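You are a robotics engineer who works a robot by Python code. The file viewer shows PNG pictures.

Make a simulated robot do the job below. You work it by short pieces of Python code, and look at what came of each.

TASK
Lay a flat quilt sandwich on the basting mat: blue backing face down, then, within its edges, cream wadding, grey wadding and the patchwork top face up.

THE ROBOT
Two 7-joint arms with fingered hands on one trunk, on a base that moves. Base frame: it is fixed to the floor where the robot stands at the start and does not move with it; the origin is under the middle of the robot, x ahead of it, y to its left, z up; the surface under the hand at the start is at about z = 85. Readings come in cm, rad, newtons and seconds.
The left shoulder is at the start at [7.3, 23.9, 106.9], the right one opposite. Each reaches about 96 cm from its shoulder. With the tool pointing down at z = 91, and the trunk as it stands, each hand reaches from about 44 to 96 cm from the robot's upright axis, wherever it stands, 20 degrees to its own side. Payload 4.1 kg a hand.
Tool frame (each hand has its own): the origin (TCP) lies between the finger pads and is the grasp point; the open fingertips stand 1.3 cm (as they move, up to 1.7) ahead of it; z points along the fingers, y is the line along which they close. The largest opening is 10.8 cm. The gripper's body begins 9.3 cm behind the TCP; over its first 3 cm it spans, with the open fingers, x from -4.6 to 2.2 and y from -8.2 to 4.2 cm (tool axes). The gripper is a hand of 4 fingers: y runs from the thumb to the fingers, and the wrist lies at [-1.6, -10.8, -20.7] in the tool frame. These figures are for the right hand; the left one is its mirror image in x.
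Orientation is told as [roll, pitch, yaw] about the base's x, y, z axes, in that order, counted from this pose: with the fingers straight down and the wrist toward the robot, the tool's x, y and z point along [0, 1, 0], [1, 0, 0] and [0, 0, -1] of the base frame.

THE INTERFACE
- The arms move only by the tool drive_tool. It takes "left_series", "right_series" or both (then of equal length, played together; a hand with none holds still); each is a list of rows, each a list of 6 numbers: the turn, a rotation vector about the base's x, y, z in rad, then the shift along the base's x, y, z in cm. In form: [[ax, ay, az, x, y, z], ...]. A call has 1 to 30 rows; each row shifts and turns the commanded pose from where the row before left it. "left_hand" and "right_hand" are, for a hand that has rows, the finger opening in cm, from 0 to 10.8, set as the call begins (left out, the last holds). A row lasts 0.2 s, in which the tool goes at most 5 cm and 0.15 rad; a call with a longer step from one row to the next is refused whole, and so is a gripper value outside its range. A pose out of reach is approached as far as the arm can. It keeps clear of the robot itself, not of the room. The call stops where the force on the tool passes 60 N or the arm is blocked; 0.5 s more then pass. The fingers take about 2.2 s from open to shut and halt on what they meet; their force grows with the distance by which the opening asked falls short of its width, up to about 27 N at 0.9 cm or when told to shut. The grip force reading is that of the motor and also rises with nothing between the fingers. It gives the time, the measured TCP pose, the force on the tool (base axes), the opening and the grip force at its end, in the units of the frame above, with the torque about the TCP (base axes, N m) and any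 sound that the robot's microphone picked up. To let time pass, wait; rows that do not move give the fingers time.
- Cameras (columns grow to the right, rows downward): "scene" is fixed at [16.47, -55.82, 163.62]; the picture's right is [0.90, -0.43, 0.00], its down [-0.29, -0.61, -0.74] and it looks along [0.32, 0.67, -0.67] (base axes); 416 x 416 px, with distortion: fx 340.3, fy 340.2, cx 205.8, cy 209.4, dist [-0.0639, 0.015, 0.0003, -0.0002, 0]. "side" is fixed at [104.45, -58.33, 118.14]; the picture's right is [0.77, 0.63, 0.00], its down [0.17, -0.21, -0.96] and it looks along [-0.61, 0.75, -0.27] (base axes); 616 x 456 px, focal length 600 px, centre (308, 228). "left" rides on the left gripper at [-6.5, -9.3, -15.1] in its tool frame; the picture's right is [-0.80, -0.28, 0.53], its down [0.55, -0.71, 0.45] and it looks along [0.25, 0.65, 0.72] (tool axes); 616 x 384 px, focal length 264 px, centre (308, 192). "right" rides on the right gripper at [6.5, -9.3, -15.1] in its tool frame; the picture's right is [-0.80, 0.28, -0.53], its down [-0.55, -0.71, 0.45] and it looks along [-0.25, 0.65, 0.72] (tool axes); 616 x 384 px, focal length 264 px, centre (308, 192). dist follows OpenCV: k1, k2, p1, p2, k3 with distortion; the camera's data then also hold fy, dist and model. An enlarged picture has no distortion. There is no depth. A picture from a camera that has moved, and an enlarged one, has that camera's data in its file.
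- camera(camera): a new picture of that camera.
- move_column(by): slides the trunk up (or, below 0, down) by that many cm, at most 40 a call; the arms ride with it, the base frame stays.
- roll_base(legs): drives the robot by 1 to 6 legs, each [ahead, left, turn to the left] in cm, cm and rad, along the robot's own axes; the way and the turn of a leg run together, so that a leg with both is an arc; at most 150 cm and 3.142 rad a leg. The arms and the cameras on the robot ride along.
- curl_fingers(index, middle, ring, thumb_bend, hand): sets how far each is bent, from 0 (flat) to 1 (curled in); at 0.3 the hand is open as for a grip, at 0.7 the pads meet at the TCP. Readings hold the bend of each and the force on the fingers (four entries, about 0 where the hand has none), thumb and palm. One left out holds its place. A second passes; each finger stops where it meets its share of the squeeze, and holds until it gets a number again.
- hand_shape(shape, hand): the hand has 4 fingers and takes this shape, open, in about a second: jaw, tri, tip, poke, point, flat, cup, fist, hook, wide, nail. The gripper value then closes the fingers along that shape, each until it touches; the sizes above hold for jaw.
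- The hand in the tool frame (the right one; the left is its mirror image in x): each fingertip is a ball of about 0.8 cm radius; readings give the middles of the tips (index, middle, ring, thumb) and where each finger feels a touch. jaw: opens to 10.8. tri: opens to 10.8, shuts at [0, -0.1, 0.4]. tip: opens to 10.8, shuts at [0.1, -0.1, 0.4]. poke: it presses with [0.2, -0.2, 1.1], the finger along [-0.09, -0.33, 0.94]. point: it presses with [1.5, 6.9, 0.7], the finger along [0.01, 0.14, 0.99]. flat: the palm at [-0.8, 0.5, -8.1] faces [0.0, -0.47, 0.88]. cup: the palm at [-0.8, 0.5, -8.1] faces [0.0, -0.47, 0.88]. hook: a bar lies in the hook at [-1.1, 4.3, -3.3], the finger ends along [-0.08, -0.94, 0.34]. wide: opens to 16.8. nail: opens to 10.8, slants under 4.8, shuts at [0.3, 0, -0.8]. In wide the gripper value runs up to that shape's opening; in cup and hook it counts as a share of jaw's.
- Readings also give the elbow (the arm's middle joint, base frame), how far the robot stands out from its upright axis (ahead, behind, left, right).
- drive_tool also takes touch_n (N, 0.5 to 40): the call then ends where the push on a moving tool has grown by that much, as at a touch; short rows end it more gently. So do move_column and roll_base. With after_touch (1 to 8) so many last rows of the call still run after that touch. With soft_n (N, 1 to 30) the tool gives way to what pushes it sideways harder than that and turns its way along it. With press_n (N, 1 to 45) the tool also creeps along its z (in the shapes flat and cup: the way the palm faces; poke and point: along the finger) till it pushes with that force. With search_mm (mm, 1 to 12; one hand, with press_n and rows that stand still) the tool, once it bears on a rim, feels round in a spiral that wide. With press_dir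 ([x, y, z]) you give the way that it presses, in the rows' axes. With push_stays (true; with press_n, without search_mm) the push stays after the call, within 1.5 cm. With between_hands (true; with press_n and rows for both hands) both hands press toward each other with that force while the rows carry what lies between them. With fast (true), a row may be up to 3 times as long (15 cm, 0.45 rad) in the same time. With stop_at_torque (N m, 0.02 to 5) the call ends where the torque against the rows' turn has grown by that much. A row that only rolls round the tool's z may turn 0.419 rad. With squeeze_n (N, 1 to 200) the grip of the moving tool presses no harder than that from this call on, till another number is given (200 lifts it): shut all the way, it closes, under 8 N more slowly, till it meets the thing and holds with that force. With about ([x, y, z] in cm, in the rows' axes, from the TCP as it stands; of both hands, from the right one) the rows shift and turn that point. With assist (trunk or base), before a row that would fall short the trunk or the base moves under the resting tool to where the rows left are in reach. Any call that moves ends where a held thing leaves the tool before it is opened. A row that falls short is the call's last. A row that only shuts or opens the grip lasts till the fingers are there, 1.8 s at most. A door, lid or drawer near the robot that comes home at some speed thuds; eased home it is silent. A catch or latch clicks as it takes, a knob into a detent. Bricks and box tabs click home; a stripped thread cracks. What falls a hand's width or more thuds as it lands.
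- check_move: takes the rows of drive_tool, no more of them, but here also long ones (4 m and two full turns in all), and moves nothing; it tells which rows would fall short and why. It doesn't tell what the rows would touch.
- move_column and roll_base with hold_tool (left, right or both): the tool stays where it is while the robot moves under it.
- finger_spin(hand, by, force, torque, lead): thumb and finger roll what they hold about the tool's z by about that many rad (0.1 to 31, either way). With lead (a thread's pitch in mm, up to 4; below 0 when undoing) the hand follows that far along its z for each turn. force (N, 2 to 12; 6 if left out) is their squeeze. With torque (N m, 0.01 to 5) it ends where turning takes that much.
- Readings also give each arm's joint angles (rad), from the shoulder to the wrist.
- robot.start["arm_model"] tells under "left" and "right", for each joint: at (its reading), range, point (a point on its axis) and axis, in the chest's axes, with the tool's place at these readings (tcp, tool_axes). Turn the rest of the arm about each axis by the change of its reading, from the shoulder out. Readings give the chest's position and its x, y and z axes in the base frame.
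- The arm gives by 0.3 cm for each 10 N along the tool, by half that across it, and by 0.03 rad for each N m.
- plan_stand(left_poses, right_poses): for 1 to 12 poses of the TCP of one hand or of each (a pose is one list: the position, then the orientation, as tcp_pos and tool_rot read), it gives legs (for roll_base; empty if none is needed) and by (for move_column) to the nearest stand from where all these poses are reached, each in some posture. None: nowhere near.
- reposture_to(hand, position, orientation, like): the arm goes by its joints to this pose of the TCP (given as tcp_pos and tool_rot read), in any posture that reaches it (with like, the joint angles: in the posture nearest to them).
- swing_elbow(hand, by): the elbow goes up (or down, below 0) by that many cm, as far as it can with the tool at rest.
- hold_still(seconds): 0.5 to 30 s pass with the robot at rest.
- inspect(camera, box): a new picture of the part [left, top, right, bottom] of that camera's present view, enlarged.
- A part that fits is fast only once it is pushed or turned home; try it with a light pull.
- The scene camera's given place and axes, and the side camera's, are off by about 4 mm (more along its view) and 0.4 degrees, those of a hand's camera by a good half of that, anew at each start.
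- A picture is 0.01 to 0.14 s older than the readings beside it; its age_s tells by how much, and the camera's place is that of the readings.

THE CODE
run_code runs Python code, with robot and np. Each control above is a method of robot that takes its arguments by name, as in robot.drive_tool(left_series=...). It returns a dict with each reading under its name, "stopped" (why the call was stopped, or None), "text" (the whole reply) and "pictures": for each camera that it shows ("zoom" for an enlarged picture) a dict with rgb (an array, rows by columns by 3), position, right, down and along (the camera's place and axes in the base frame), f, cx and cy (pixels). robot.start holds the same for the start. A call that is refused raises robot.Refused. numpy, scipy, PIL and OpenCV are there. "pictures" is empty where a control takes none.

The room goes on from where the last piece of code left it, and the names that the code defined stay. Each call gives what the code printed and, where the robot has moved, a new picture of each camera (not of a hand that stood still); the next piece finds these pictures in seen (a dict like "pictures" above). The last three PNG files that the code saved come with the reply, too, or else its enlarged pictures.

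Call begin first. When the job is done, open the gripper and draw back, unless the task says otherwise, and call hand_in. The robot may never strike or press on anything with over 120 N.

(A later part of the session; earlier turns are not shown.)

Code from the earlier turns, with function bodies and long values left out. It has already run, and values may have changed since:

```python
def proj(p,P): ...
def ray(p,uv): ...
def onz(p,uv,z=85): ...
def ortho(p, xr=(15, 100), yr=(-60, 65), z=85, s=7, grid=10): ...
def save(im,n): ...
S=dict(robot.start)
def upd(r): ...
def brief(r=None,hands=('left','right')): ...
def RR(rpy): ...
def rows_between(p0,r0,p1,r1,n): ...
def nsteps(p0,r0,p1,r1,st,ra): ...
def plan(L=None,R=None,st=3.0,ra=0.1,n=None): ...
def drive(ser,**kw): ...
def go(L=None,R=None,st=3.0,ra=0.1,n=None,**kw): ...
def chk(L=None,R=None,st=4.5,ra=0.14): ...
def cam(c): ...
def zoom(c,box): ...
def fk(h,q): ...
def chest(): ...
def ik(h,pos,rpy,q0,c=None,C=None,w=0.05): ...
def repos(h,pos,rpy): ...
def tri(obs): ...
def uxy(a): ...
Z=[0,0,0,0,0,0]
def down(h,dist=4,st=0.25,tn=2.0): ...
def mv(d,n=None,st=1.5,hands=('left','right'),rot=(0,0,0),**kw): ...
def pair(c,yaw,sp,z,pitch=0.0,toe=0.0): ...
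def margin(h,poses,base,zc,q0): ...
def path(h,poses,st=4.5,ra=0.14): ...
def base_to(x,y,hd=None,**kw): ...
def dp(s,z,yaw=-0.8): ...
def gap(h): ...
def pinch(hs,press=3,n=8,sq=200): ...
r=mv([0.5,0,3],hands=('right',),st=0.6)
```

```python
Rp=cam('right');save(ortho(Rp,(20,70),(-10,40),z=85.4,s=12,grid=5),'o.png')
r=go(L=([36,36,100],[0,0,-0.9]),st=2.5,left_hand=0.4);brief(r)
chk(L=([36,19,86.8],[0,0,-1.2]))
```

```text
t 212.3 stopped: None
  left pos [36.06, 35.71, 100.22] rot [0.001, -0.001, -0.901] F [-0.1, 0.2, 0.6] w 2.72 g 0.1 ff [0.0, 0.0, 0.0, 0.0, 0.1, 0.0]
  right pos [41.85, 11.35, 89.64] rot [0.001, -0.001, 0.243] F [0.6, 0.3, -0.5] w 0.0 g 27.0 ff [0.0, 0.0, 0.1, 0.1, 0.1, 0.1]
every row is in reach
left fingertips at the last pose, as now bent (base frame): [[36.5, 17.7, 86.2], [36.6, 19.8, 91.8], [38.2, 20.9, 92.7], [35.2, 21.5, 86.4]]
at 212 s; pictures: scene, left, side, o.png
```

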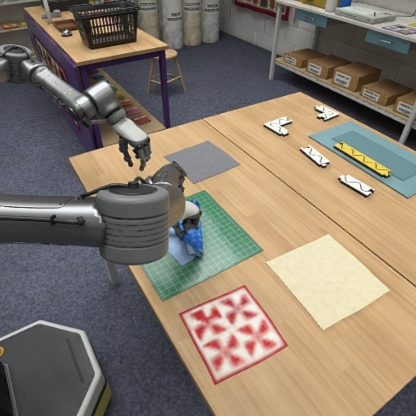

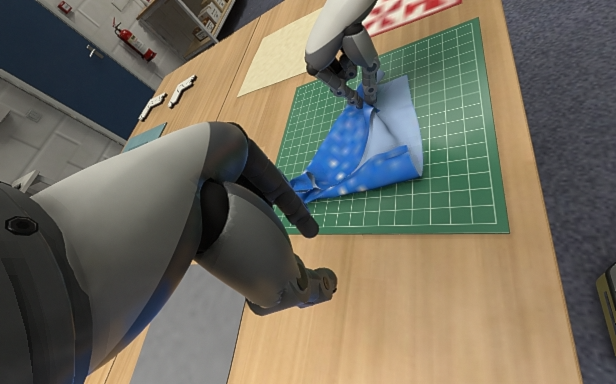

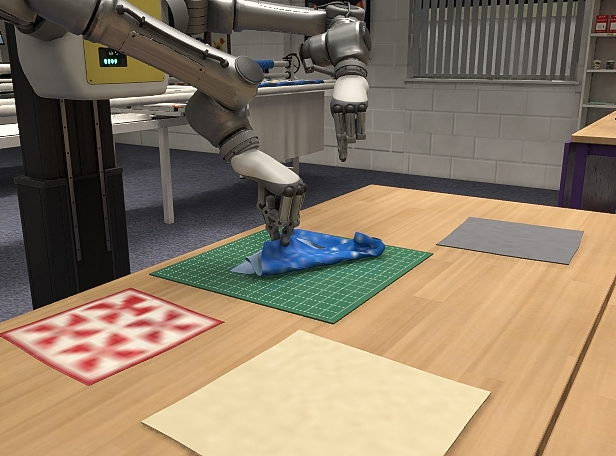

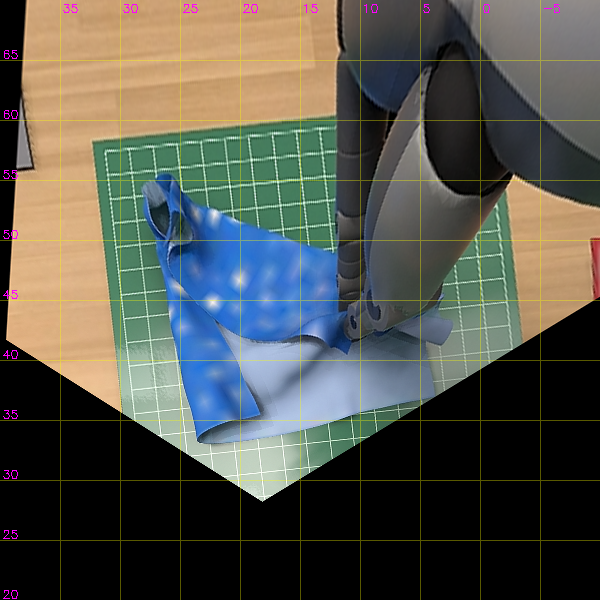

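```python
r=go(L=([36.0,21.8,90],[-0.25,0,-1.0]),st=1.5,left_hand=0.4);brief(r)
down('left',4,tn=1.5)
r=upd(robot.drive_tool(left_series=[Z]*5,press_n=5,push_stays=True));brief(r)
r=upd(robot.drive_tool(right_series=[Z]*5,squeeze_n=2,right_hand=0));brief(r);print(gap('right'))
for i in range(3):
    r=mv([0.7,-0.6,0.7],n=3,hands=('right',));brief(r,('right',));print(gap('right'))
A=zoom('side',[190,200,350,310]);B=zoom('left',[300,120,520,300])
```

```text
t 218.2 stopped: None
  left pos [35.9, 21.9, 89.91] rot [-0.254, 0.005, -1.001] F [0.2, 0.0, -0.3] w 0.5 g 0.2 ff [0.1, 0.0, 0.0, 0.1, 0.1, 0.0]
  right pos [41.9, 11.14, 89.55] rot [0.002, -0.001, 0.243] F [-0.7, -1.0, -0.1] w 0.0 g 27.4 ff [0.0, 0.0, 0.0, 0.0, 0.1, 0.0]
t 221.8 stopped: stopped in row 15 (left hand): the force on the tool changed by as much as was asked; the commanded pose now lies on the row's line, as far along as the tool got
  left pos [35.83, 21.84, 86.73] rot [-0.253, 0.004, -0.997] F [0.6, 0.1, 0.2] w 0.5 g 0.1 ff [0.0, 0.1, 0.0, 0.1, 0.0, 0.1]
t 223.4 stopped: None
  left pos [35.81, 21.81, 86.71] rot [-0.255, 0.002, -0.997] F [-0.7, -0.7, 4.2] w 0.39 g 0.1 ff [0.0, 0.0, 0.1, 0.0, 0.0, 0.0]
  right pos [41.86, 11.13, 89.55] rot [0.002, -0.001, 0.243] F [0.6, -0.6, 0.5] w 0.0 g 26.5 ff [0.0, 0.0, 0.0, 0.0, 0.1, 0.0]
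t 225.7 stopped: None
  left pos [35.79, 21.83, 86.71] rot [-0.253, 0.002, -0.997] F [0.4, -0.8, 4.9] w 0.42 g 0.0 ff [0.0, 0.1, 0.1, 0.0, 0.0, 0.0]
  right pos [41.71, 11.35, 89.59] rot [0.002, -0.003, 0.243] F [-0.7, 0.1, -0.3] w 0.0 g 1.8 ff [0.0, 0.0, 0.1, 0.0, 0.0, 0.0]
1.63
t 226.7 stopped: None
  right pos [42.53, 10.74, 90.44] rot [0.002, -0.001, 0.243] F [-0.1, -0.2, -0.2] w 0.0 g 2.5 ff [0.0, 0.1, 0.0, 0.1, 0.0, 0.0]
1.63
t 227.7 stopped: None
  right pos [43.21, 10.14, 91.08] rot [0.002, -0.003, 0.243] F [-0.8, 1.4, -0.8] w 0.0 g 1.8 ff [0.0, 0.0, 0.0, 0.0, 0.1, 0.1]
1.63
t 228.8 stopped: None
  right pos [43.84, 9.47, 91.75] rot [0.002, -0.001, 0.243] F [0.4, 0.0, 0.2] w 0.0 g 1.6 ff [0.1, 0.0, 0.0, 0.1, 0.0, 0.0]
1.59
at 229 s; pictures: scene, right, left, side, 168_zoom.png, 169_zoom.png
```

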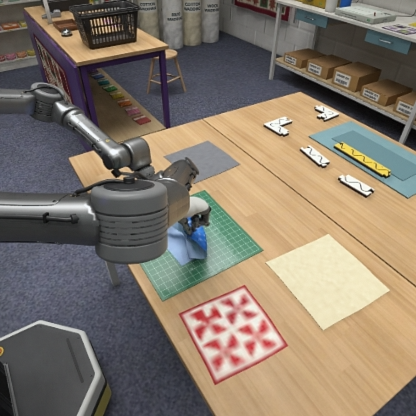

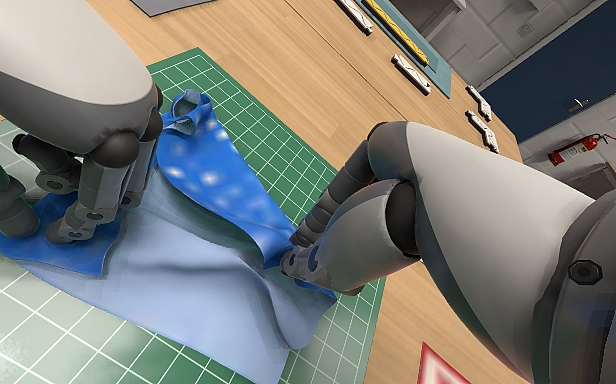

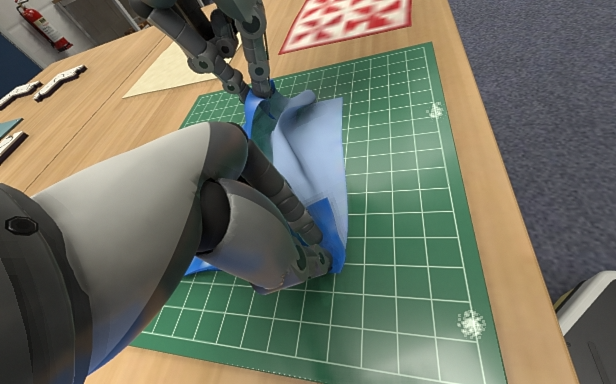

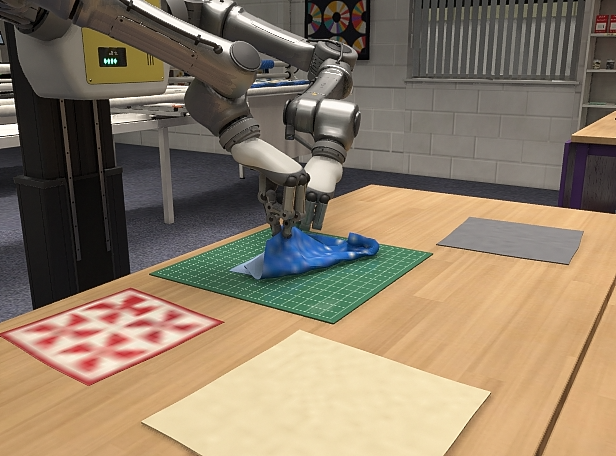

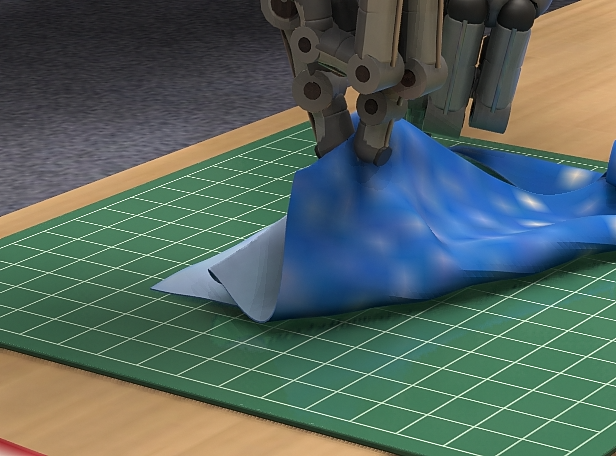

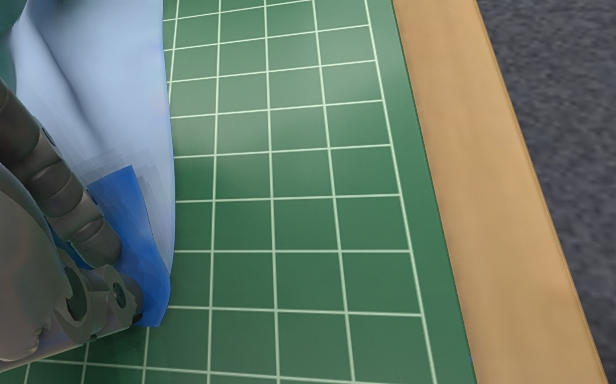

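```python
r=upd(robot.drive_tool(right_series=[Z]*3,squeeze_n=8,right_hand=0))
r=drive({'right_series':path('right',[([48,8.5,94.5],[0,0,0.15]),([54,7.8,92.5],[0,0,0.0]),([58.5,7.3,88.5],[0,-0.1,-0.1])],st=1.0)});brief(r);print(gap('right'))
A=zoom('side',[200,190,440,330]);Rp=cam('right');Lp=cam('left')
save(np.hstack([ortho(p,(20,70),(-10,40),z=85.4,s=12,grid=5) for p in (Lp,Rp)]),'o.png');save(A['rgb'],'a.png')
```

```text
t 234.4 stopped: None
  left pos [35.8, 21.92, 86.62] rot [-0.255, 0.004, -1.0] F [1.3, 0.9, 5.5] w 0.45 g 0.8 ff [0.0, 0.0, 0.0, 0.0, 0.0, 0.0]
  right pos [58.67, 7.58, 88.49] rot [-0.002, -0.098, -0.1] F [0.0, -0.6, 0.2] w 0.0 g 7.8 ff [0.1, 0.0, 0.0, 0.0, 0.0, 0.0]
1.49
at 235 s; pictures: scene, right, side, o.png, a.png
```

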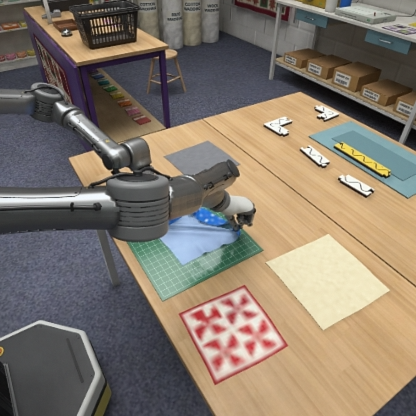

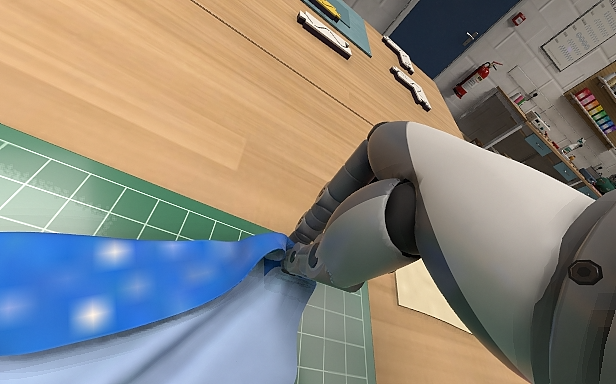

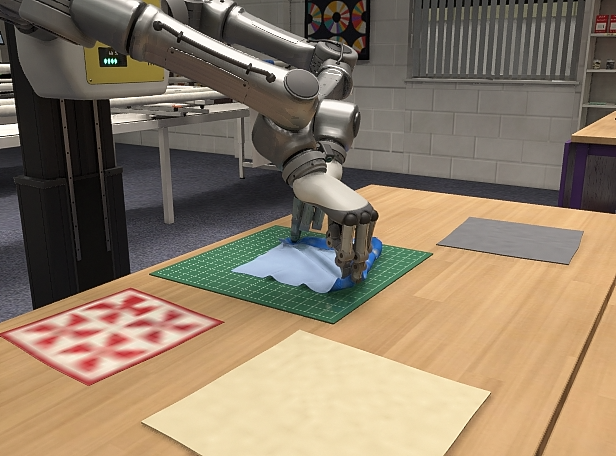

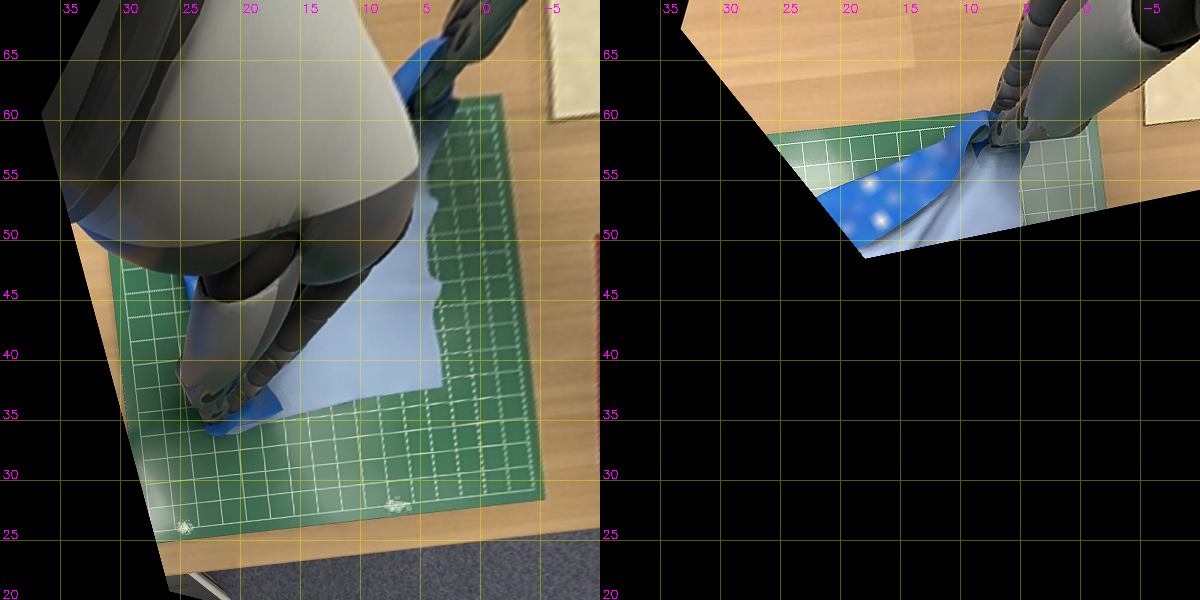

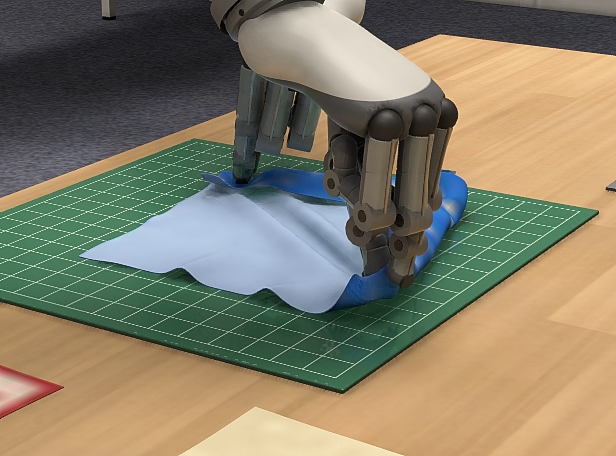

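```python
r=upd(robot.drive_tool(right_series=[[0,0,0,0.5,0,0]]*8,right_hand=3.5,squeeze_n=200));brief(r,('right',))
r=mv([3,0,2],hands=('right',),st=0.8)
r=mv([0,0,8],hands=('right',))
r=mv([0,0,6],hands=('left',),st=1)
r=go(L=([30,34,104],[0,0,0.1]),R=([42,-3,104],[0,0,0.1]),st=2.5,ra=0.08);brief(r)
def look(xr=(20,70),yr=(-10,40),z=85.4,cams=('left','right'),box=[200,205,440,330]):
    global Lp,Rp,A
    A=zoom('side',box);Rp=cam('right');Lp=cam('left')
    d={'left':Lp,'right':Rp}
    if 'scene' in cams: d['scene']=zoom('scene',[105,160,275,330])
    save(np.hstack([ortho(d[c],xr,yr,z=z,s=12,grid=5) for c in cams]),'o.png');save(A['rgb'],'a.png')
look()
```

```text
t 238.4 stopped: None
  right pos [62.65, 7.33, 88.51] rot [-0.002, -0.1, -0.101] F [0.3, -0.8, -0.4] w 3.6 g 0.0 ff [0.1, 0.0, 0.0, 0.1, 0.0, 0.1]
t 246.5 stopped: None
  left pos [30.07, 34.02, 103.92] rot [0.0, 0.0, 0.103] F [0.5, -0.1, -0.6] w 0.46 g 0.1 ff [0.0, 0.0, 0.1, 0.0, 0.0, 0.0]
  right pos [41.9, -3.08, 103.96] rot [-0.002, -0.002, 0.094] F [0.7, 0.8, -0.6] w 3.6 g 0.1 ff [0.0, 0.0, 0.0, 0.0, 0.0, 0.0]
at 247 s; pictures: scene, right, left, side, o.png, a.png
```

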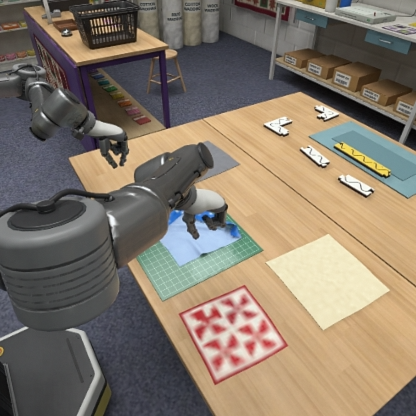

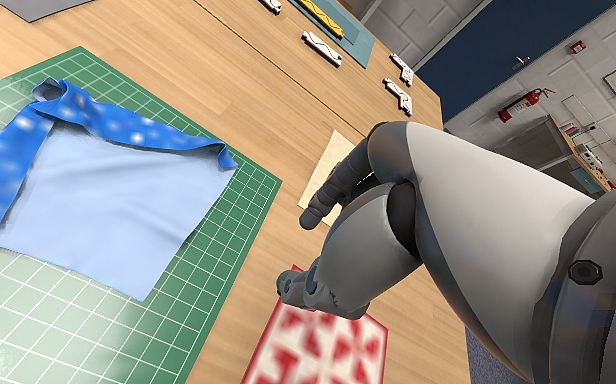

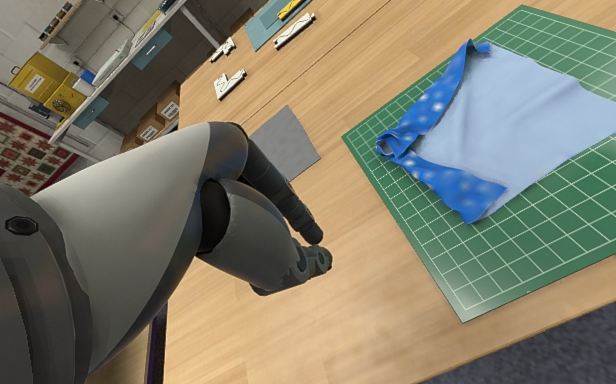

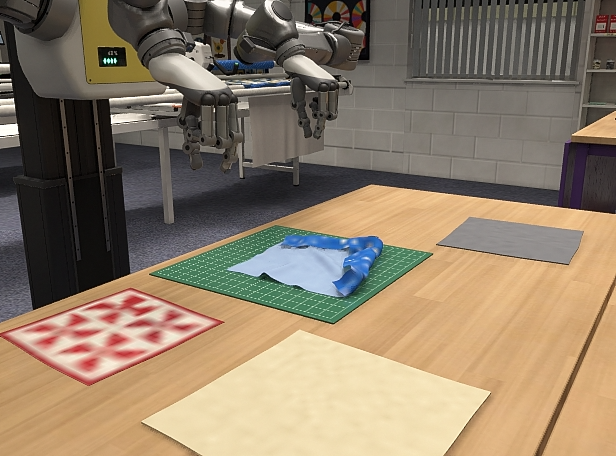

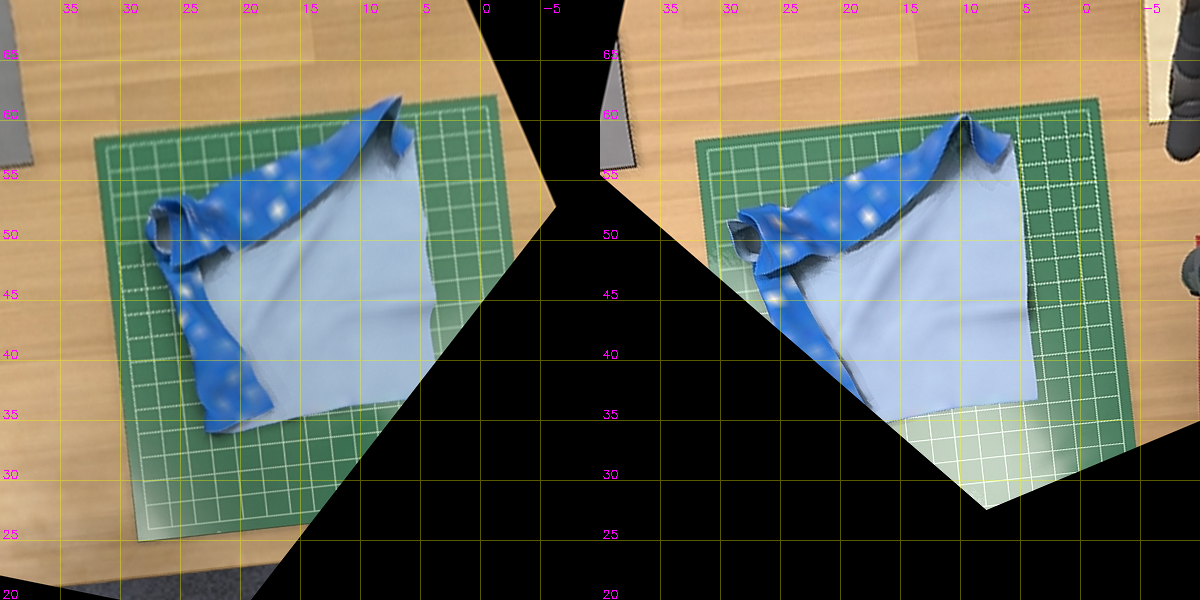

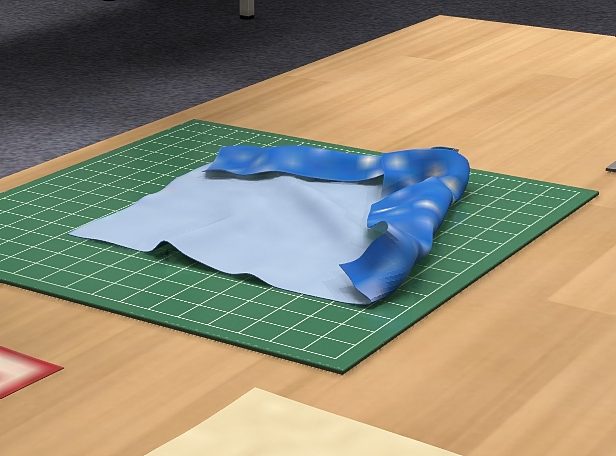

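```python
r=go(L=([36.4,18.8,90],[-0.15,0,-0.4]),R=([38.0,5.5,90],[0.15,0,0.7]),st=2,ra=0.08,right_hand=0.4,left_hand=0.4);brief(r)
down('right',4,tn=1.5)
r=upd(robot.drive_tool(right_series=[Z]*5,press_n=6,push_stays=True));brief(r,('right',))
down('left',4,tn=1.5)
r=upd(robot.drive_tool(left_series=[Z]*2+[[0,0,0,-0.1,0.5,0]]*12,press_n=1.5,press_dir=[0,0,-1]));brief(r)
look()
```

```text
t 250.7 stopped: None
  left pos [36.19, 18.62, 89.89] rot [-0.143, 0.001, -0.399] F [-0.2, 0.3, 1.1] w 0.46 g 0.0 ff [0.0, 0.0, 0.0, 0.1, 0.0, 0.0]
  right pos [37.95, 5.72, 89.95] rot [0.151, 0.002, 0.707] F [-0.1, -0.4, 0.3] w 0.53 g 0.2 ff [0.0, 0.1, 0.1, 0.0, 0.0, 0.0]
t 254.3 stopped: stopped in row 15 (right hand): the force on the tool changed by as much as was asked; the commanded pose now lies on the row's line, as far along as the tool got
  right pos [38.22, 5.55, 86.56] rot [0.151, 0.002, 0.707] F [0.2, -0.6, 1.0] w 0.55 g 0.1 ff [0.0, 0.1, 0.0, 0.0, 0.1, 0.1]
t 255.6 stopped: None
  right pos [38.17, 5.55, 86.57] rot [0.149, 0.002, 0.707] F [-0.2, -0.1, 7.1] w 0.17 g 0.0 ff [0.1, 0.1, 0.1, 0.1, 0.1, 0.0]
t 259.1 stopped: stopped in row 15 (left hand): the force on the tool changed by as much as was asked; the commanded pose now lies on the row's line, as far along as the tool got
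  left pos [36.26, 18.67, 86.76] rot [-0.143, 0.001, -0.399] F [-0.3, -0.1, 0.4] w 0.46 g 0.0 ff [0.0, 0.1, 0.1, 0.0, 0.0, 0.0]
t 262.5 stopped: None
  left pos [35.03, 24.75, 86.64] rot [-0.145, 0.0, -0.399] F [-0.2, -1.5, 2.3] w 0.43 g 0.0 ff [0.0, 0.1, 0.0, 0.1, 0.0, 0.1]
  right pos [38.08, 5.68, 86.55] rot [0.152, -0.001, 0.705] F [-0.3, 0.7, 6.1] w 0.4 g 2.3 ff [0.0, 0.1, 0.0, 0.1, 0.1, 0.0]
at 263 s; pictures: scene, right, left, side, o.png, a.png
```

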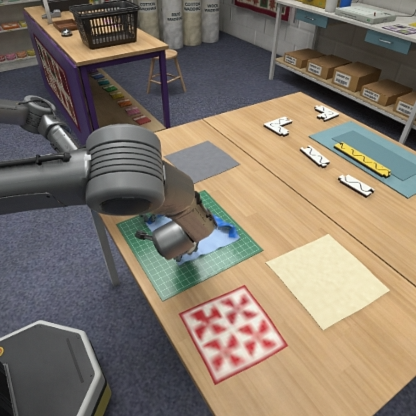

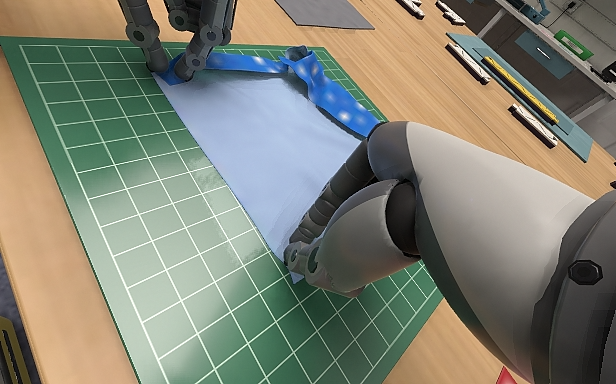

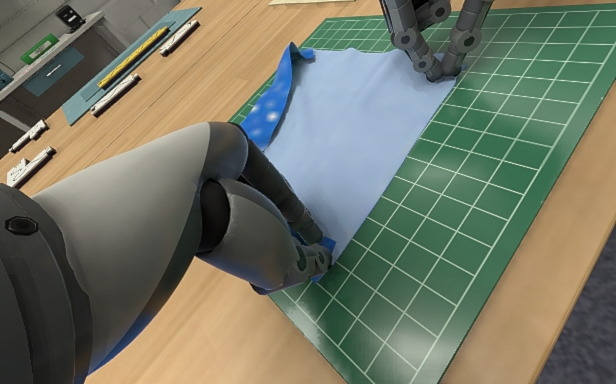

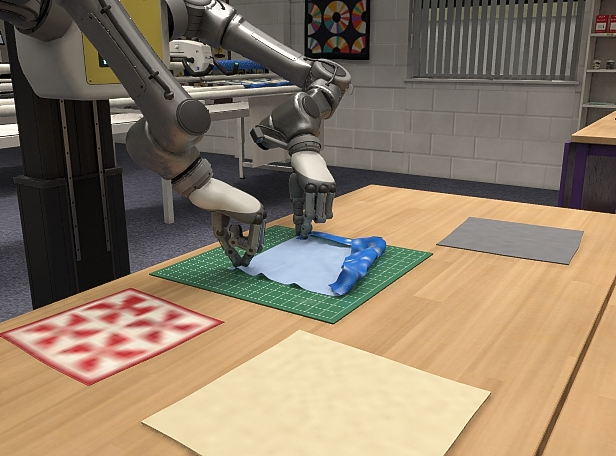

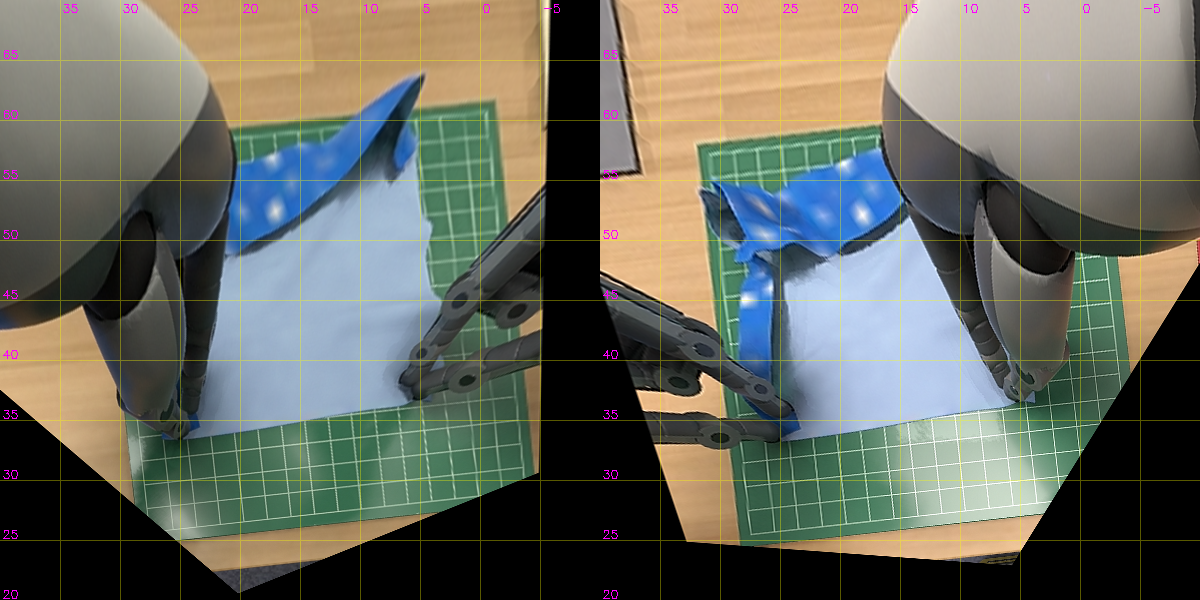

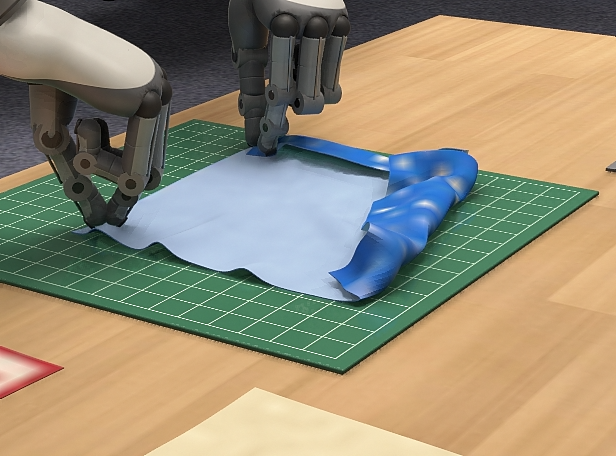

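```python
r=upd(robot.drive_tool(left_series=[Z]*1+[[0,0,0,-0.1,0.5,0]]*12,press_n=1.2,press_dir=[0,0,-1]));brief(r)
r=mv([0,2,1],hands=('left',),st=0.6)
r=go(L=([34,36,100],[0,0,-0.2]),st=2);brief(r)
look()
```

```text
t 265.6 stopped: None
  left pos [33.83, 30.76, 86.5] rot [-0.145, 0.0, -0.399] F [-0.7, -0.2, -0.4] w 0.43 g 0.1 ff [0.0, 0.1, 0.0, 0.0, 0.0, 0.1]
  right pos [38.05, 5.85, 86.59] rot [0.152, 0.001, 0.705] F [-1.2, 0.5, 6.1] w 0.18 g 0.9 ff [0.1, 0.0, 0.1, 0.0, 0.1, 0.1]
t 269.3 stopped: None
  left pos [34.02, 36.08, 99.88] rot [0.004, 0.005, -0.198] F [0.1, -0.5, -0.1] w 0.43 g 0.1 ff [0.0, 0.1, 0.0, 0.1, 0.0, 0.1]
  right pos [38.06, 5.86, 86.59] rot [0.152, 0.001, 0.705] F [-1.2, 0.6, 6.9] w 0.22 g 0.6 ff [0.0, 0.1, 0.0, 0.0, 0.0, 0.1]
at 269 s; pictures: scene, left, side, o.png, a.png
```

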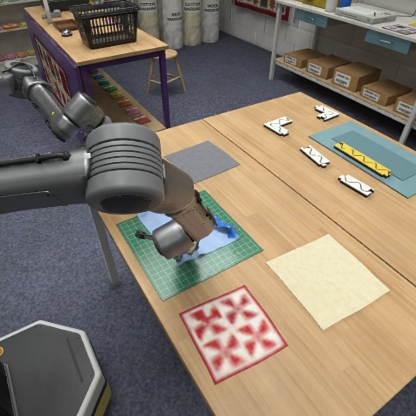

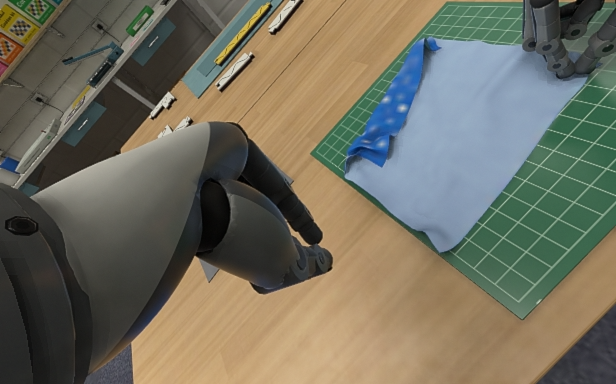

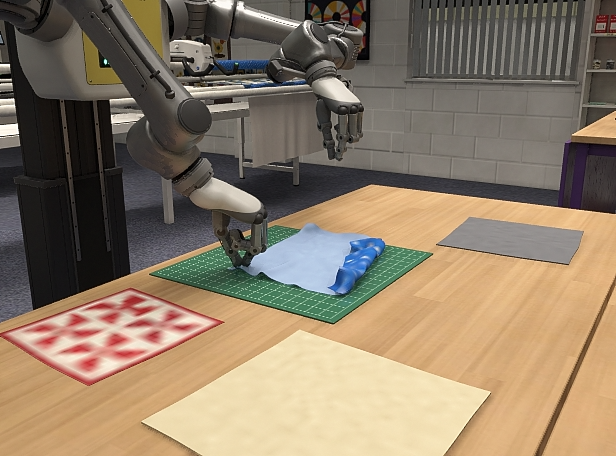

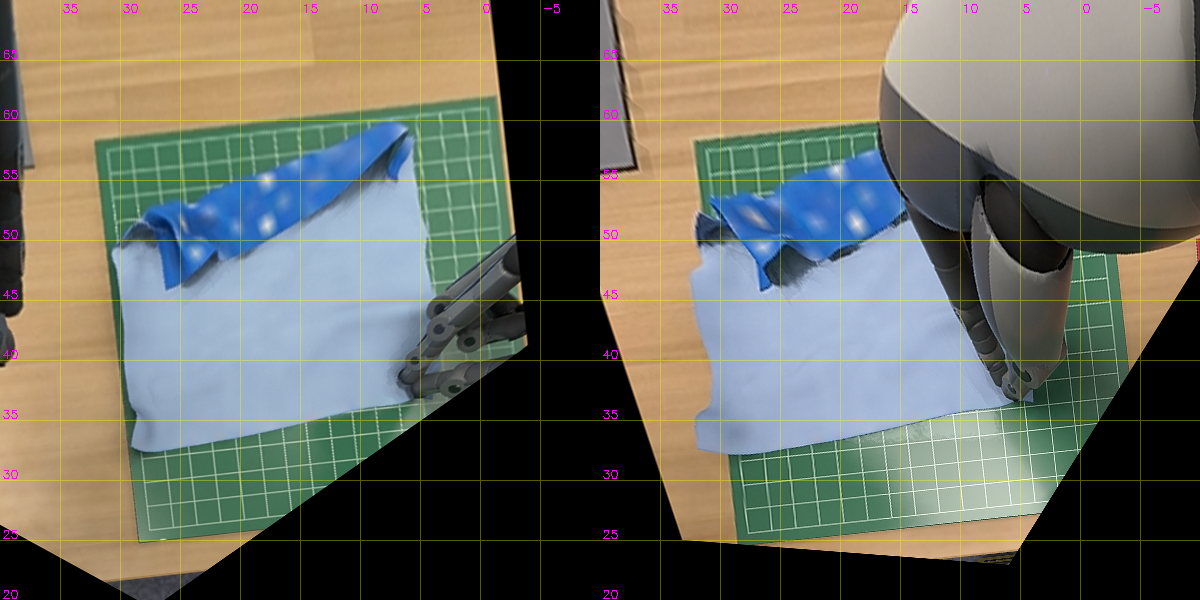

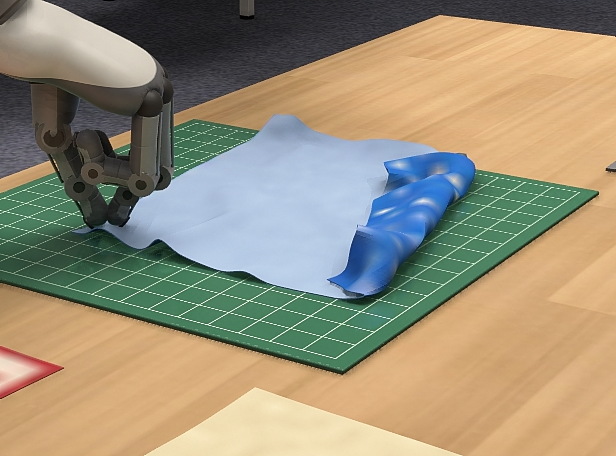

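```python
a=zoom('left',[330,120,500,270])
upd(robot.hold_still(seconds=8))
b=zoom('left',[330,120,500,270])
c=zoom('side',[270,210,390,270])
```

```text
at 277 s; pictures: scene, side, 202_zoom.png, 204_zoom.png, 205_zoom.png
```

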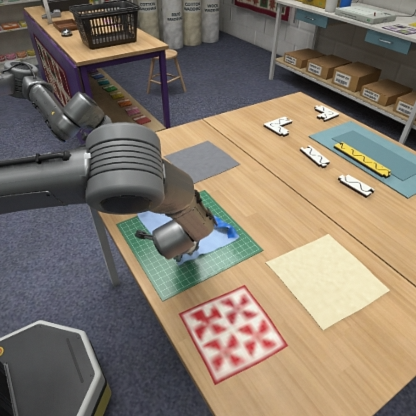

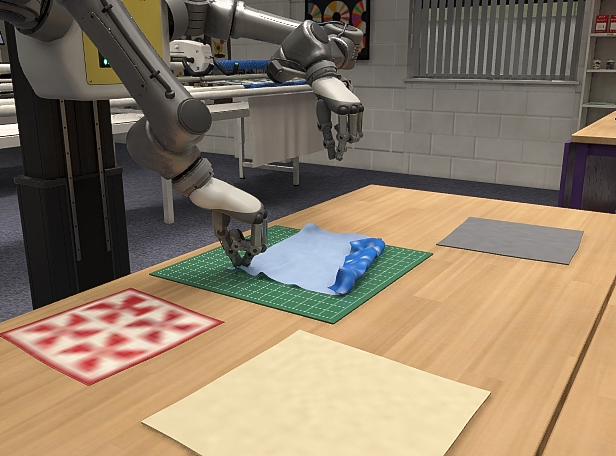

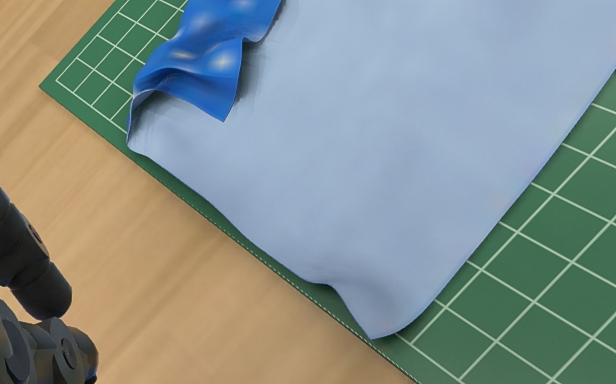

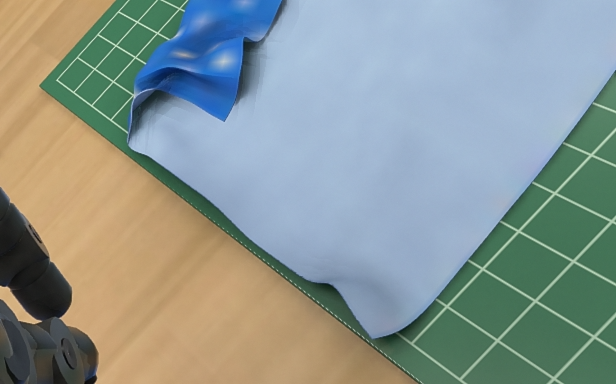

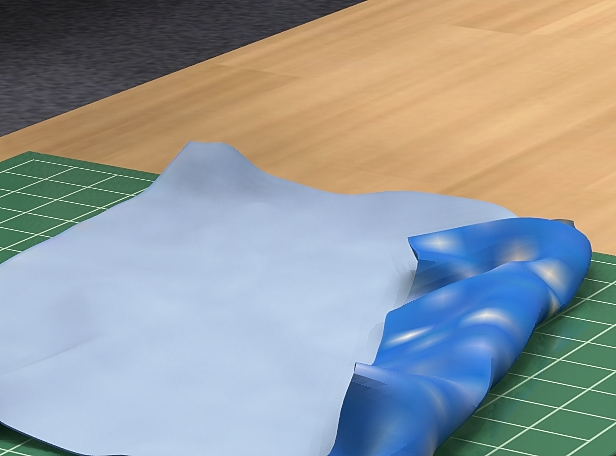

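```python
r=mv([0,0,4],hands=('right',),st=1)
r=go(L=([36.5,26.8,90],[0,0,0.1]),R=([39.8,7.7,90],[0,0,0.2]),st=1.5,ra=0.06,left_hand=4,right_hand=4);brief(r)
r=go(L=([36.5,26.8,88],[0,0,0.1]),R=([39.8,7.7,88],[0,0,0.2]),st=0.5);brief(r)
down('right',3,tn=1.5);down('left',3,tn=1.5)
look()
```

```text
STOPPED stopped in row 3 (right hand): the held thing left the tool; the commanded pose is now the measured one
t 281.5 stopped: None
  left pos [36.55, 26.93, 89.96] rot [0.002, -0.008, 0.099] F [-0.4, 0.2, -0.8] w 4.04 g 0.0 ff [0.1, 0.0, 0.0, 0.0, 0.1, 0.1]
  right pos [39.58, 7.61, 89.93] rot [-0.002, -0.002, 0.203] F [-0.1, 0.5, -0.1] w 3.57 g 0.0 ff [0.0, 0.1, 0.0, 0.0, 0.0, 0.0]
t 282.8 stopped: None
  left pos [36.6, 26.74, 87.99] rot [-0.001, 0.001, 0.1] F [0.0, -0.2, -1.1] w 4.04 g 0.2 ff [0.0, 0.0, 0.0, 0.1, 0.0, 0.1]
  right pos [39.74, 7.67, 88.18] rot [-0.002, -0.001, 0.194] F [0.0, -0.4, -0.9] w 3.57 g 0.0 ff [0.0, 0.0, 0.0, 0.0, 0.0, 0.0]
t 284.9 stopped: stopped in row 8 (right hand): the force on the tool changed by as much as was asked; the commanded pose now lies on the row's line, as far along as the tool got
  right pos [39.96, 7.6, 86.66] rot [-0.003, 0.0, 0.198] F [-0.1, -0.8, 1.1] w 3.64 g 0.0 ff [0.1, 0.0, 0.0, 0.0, 0.1, 0.0]
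t 286.9 stopped: stopped in row 8 (left hand): the force on the tool changed by as much as was asked; the commanded pose now lies on the row's line, as far along as the tool got
  left pos [36.44, 26.84, 86.68] rot [-0.001, -0.001, 0.1] F [-0.7, -0.2, 0.0] w 4.11 g 0.0 ff [0.0, 0.0, 0.1, 0.0, 0.0, 0.1]
at 287 s; pictures: scene, right, left, side, o.png, a.png
```

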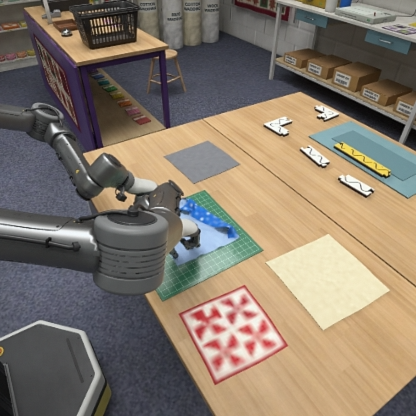

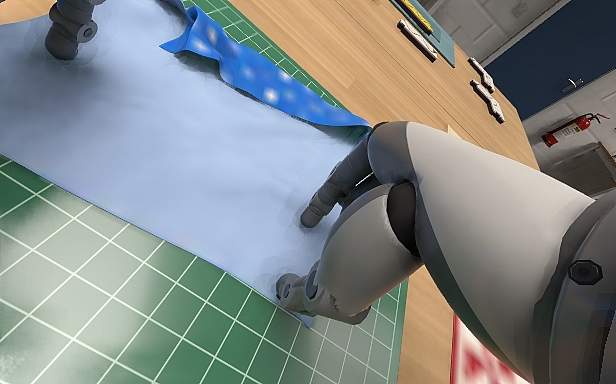

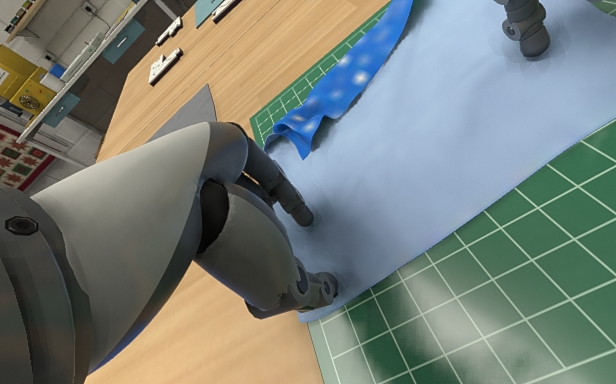

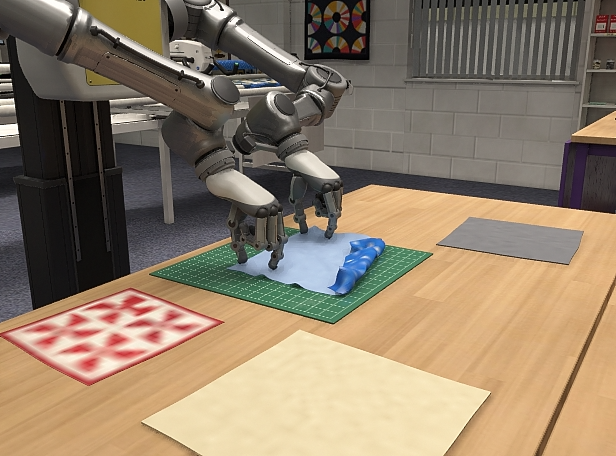

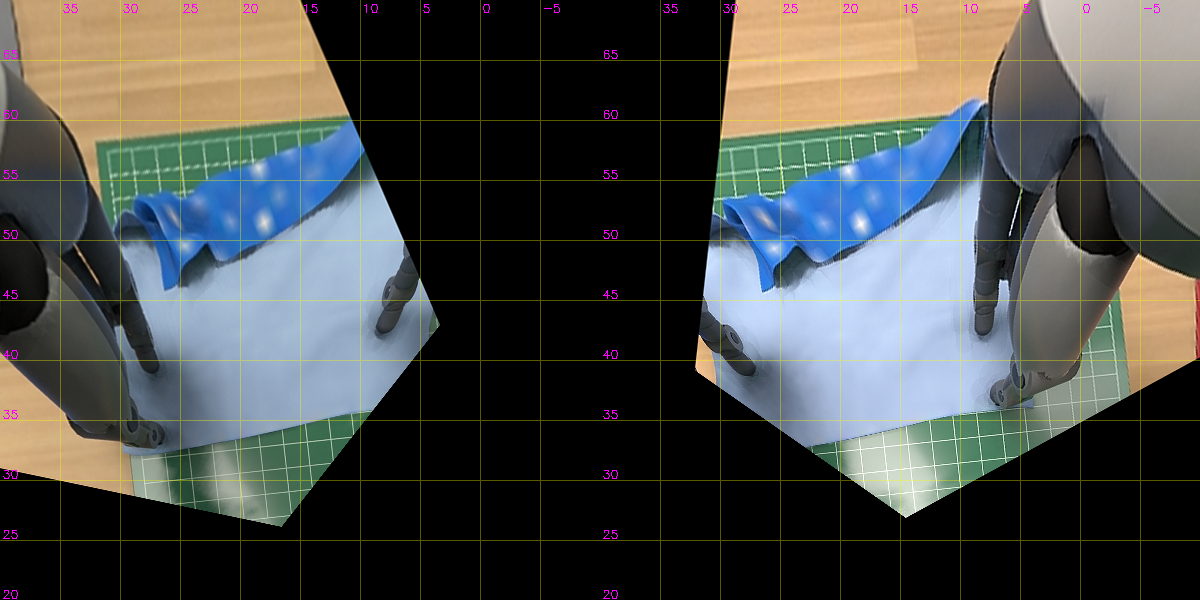

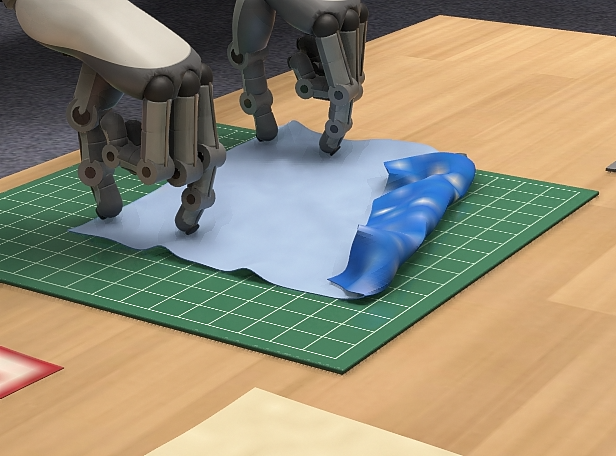

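```python
pinch(('left','right'),press=3.5)
r=mv([1,0,5],st=0.8);brief(r);print(gap('left'),gap('right'))
A=zoom('side',[200,170,400,310])
```

```text
t 288.2 stopped: None
  left pos [36.47, 26.84, 86.7] rot [-0.001, -0.003, 0.1] F [-0.3, 0.7, 3.3] w 3.9 g 0.0 ff [0.0, 0.1, 0.0, 0.0, 0.0, 0.0]
  right pos [39.84, 7.75, 86.51] rot [-0.001, 0.002, 0.198] F [1.2, -0.4, 3.6] w 3.03 g 1.9 ff [0.0, 0.1, 0.0, 0.1, 0.0, 0.0]
t 291.1 stopped: None
  left pos [36.46, 26.73, 86.74] rot [-0.001, 0.0, 0.099] F [0.7, -0.8, 3.1] w 0.0 g 27.0 ff [0.0, 0.0, 0.1, 0.1, 0.0, 0.0]
  right pos [39.82, 7.72, 86.49] rot [-0.001, 0.0, 0.198] F [-0.7, 0.2, 4.0] w 0.72 g 27.0 ff [0.0, 0.1, 0.0, 0.0, 0.1, 0.0]
left gap 1.38 [-0.17, 0.37, 0.59] [-0.05, -0.98, 0.33]
right gap 1.51 [0.23, 0.64, 0.35] [0.09, -0.86, 0.23]
t 293.1 stopped: None
  left pos [37.34, 26.67, 91.62] rot [-0.001, 0.002, 0.099] F [-3.1, -4.8, -1.0] w 0.0 g 27.0 ff [0.0, 0.0, 0.0, 0.0, 0.1, 0.0]
  right pos [40.79, 7.65, 91.35] rot [-0.001, 0.002, 0.198] F [0.0, -0.4, -0.8] w 0.17 g 27.2 ff [0.0, 0.0, 0.1, 0.1, 0.1, 0.0]
1.44 1.43
at 293 s; pictures: scene, right, left, side, 219_zoom.png
```

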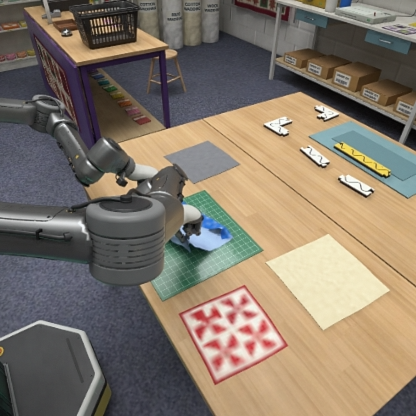

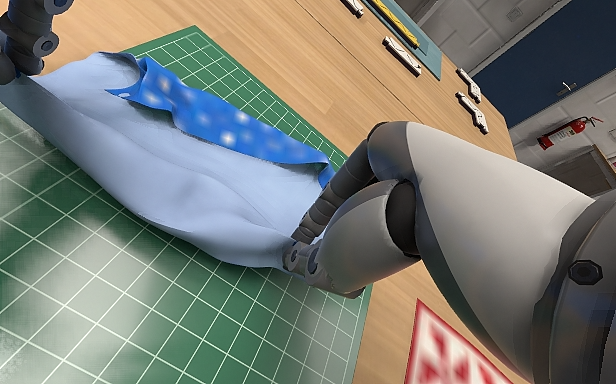

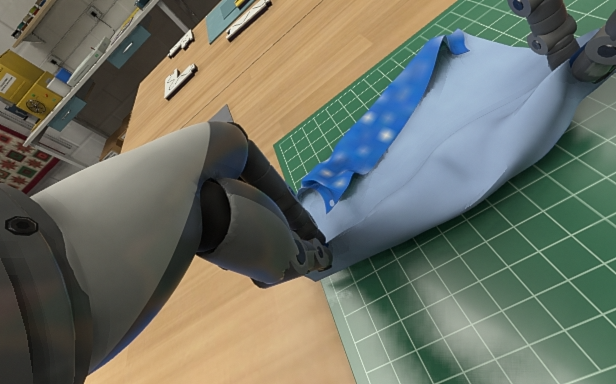

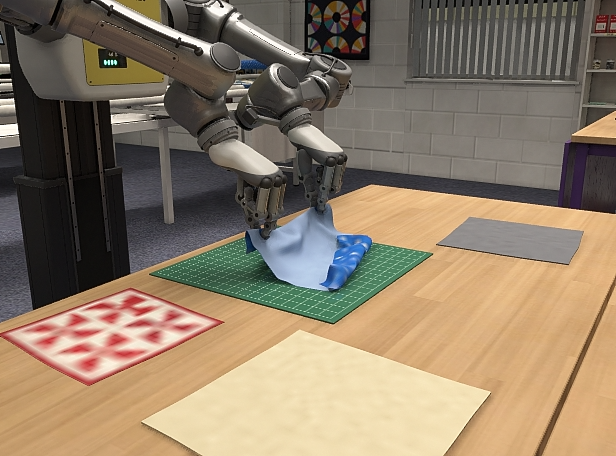

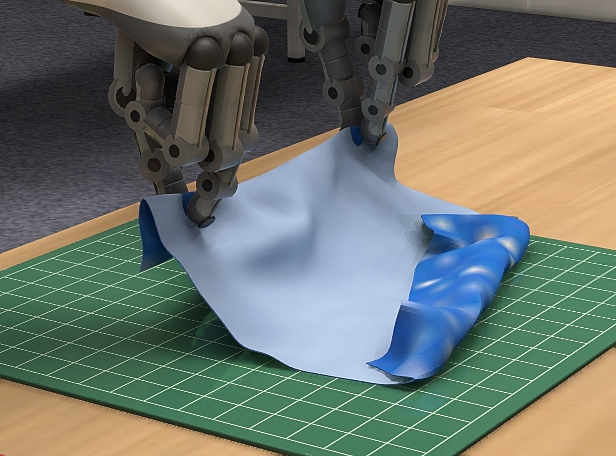

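```python
r=upd(robot.hold_still(seconds=1));brief(r)
r=go(**pair([44,17],0.14,19.1,101,toe=-0.04),st=1.0);brief(r);print(gap('left'),gap('right'))
r=go(**pair([50,16],0.11,19.1,112.5,toe=-0.04),st=1.0);brief(r);print(gap('left'),gap('right'))
A=zoom('side',[200,70,480,320])
```

```text
t 297.5 stopped: None
  left pos [37.44, 26.73, 91.56] rot [-0.001, 0.002, 0.099] F [0.2, -0.1, 0.2] w 0.0 g 26.8 ff [0.0, 0.0, 0.1, 0.1, 0.0, 0.0]
  right pos [40.8, 7.64, 91.33] rot [-0.001, 0.0, 0.198] F [0.2, 0.4, -0.6] w 0.09 g 26.8 ff [0.1, 0.0, 0.0, 0.0, 0.0, 0.0]
t 300.3 stopped: None
  left pos [42.59, 26.44, 101.12] rot [-0.001, 0.002, 0.099] F [0.6, 1.2, 0.4] w 0.0 g 27.1 ff [0.1, 0.0, 0.0, 0.1, 0.0, 0.1]
  right pos [45.2, 7.44, 101.1] rot [-0.001, 0.001, 0.18] F [0.3, -1.2, 0.2] w 0.09 g 26.6 ff [0.0, 0.1, 0.1, 0.0, 0.0, 0.0]
1.27 1.43
t 304.4 stopped: None
  left pos [48.77, 25.49, 112.33] rot [0.003, -0.004, 0.074] F [0.1, 0.7, -0.8] w 0.0 g 26.9 ff [0.0, 0.1, 0.0, 0.0, 0.0, 0.1]
  right pos [51.28, 6.52, 112.38] rot [-0.002, 0.001, 0.152] F [0.5, 0.0, -0.9] w 0.09 g 26.8 ff [0.1, 0.0, 0.0, 0.0, 0.1, 0.0]
1.27 1.43
at 304 s; pictures: scene, right, left, side, 224_zoom.png
```

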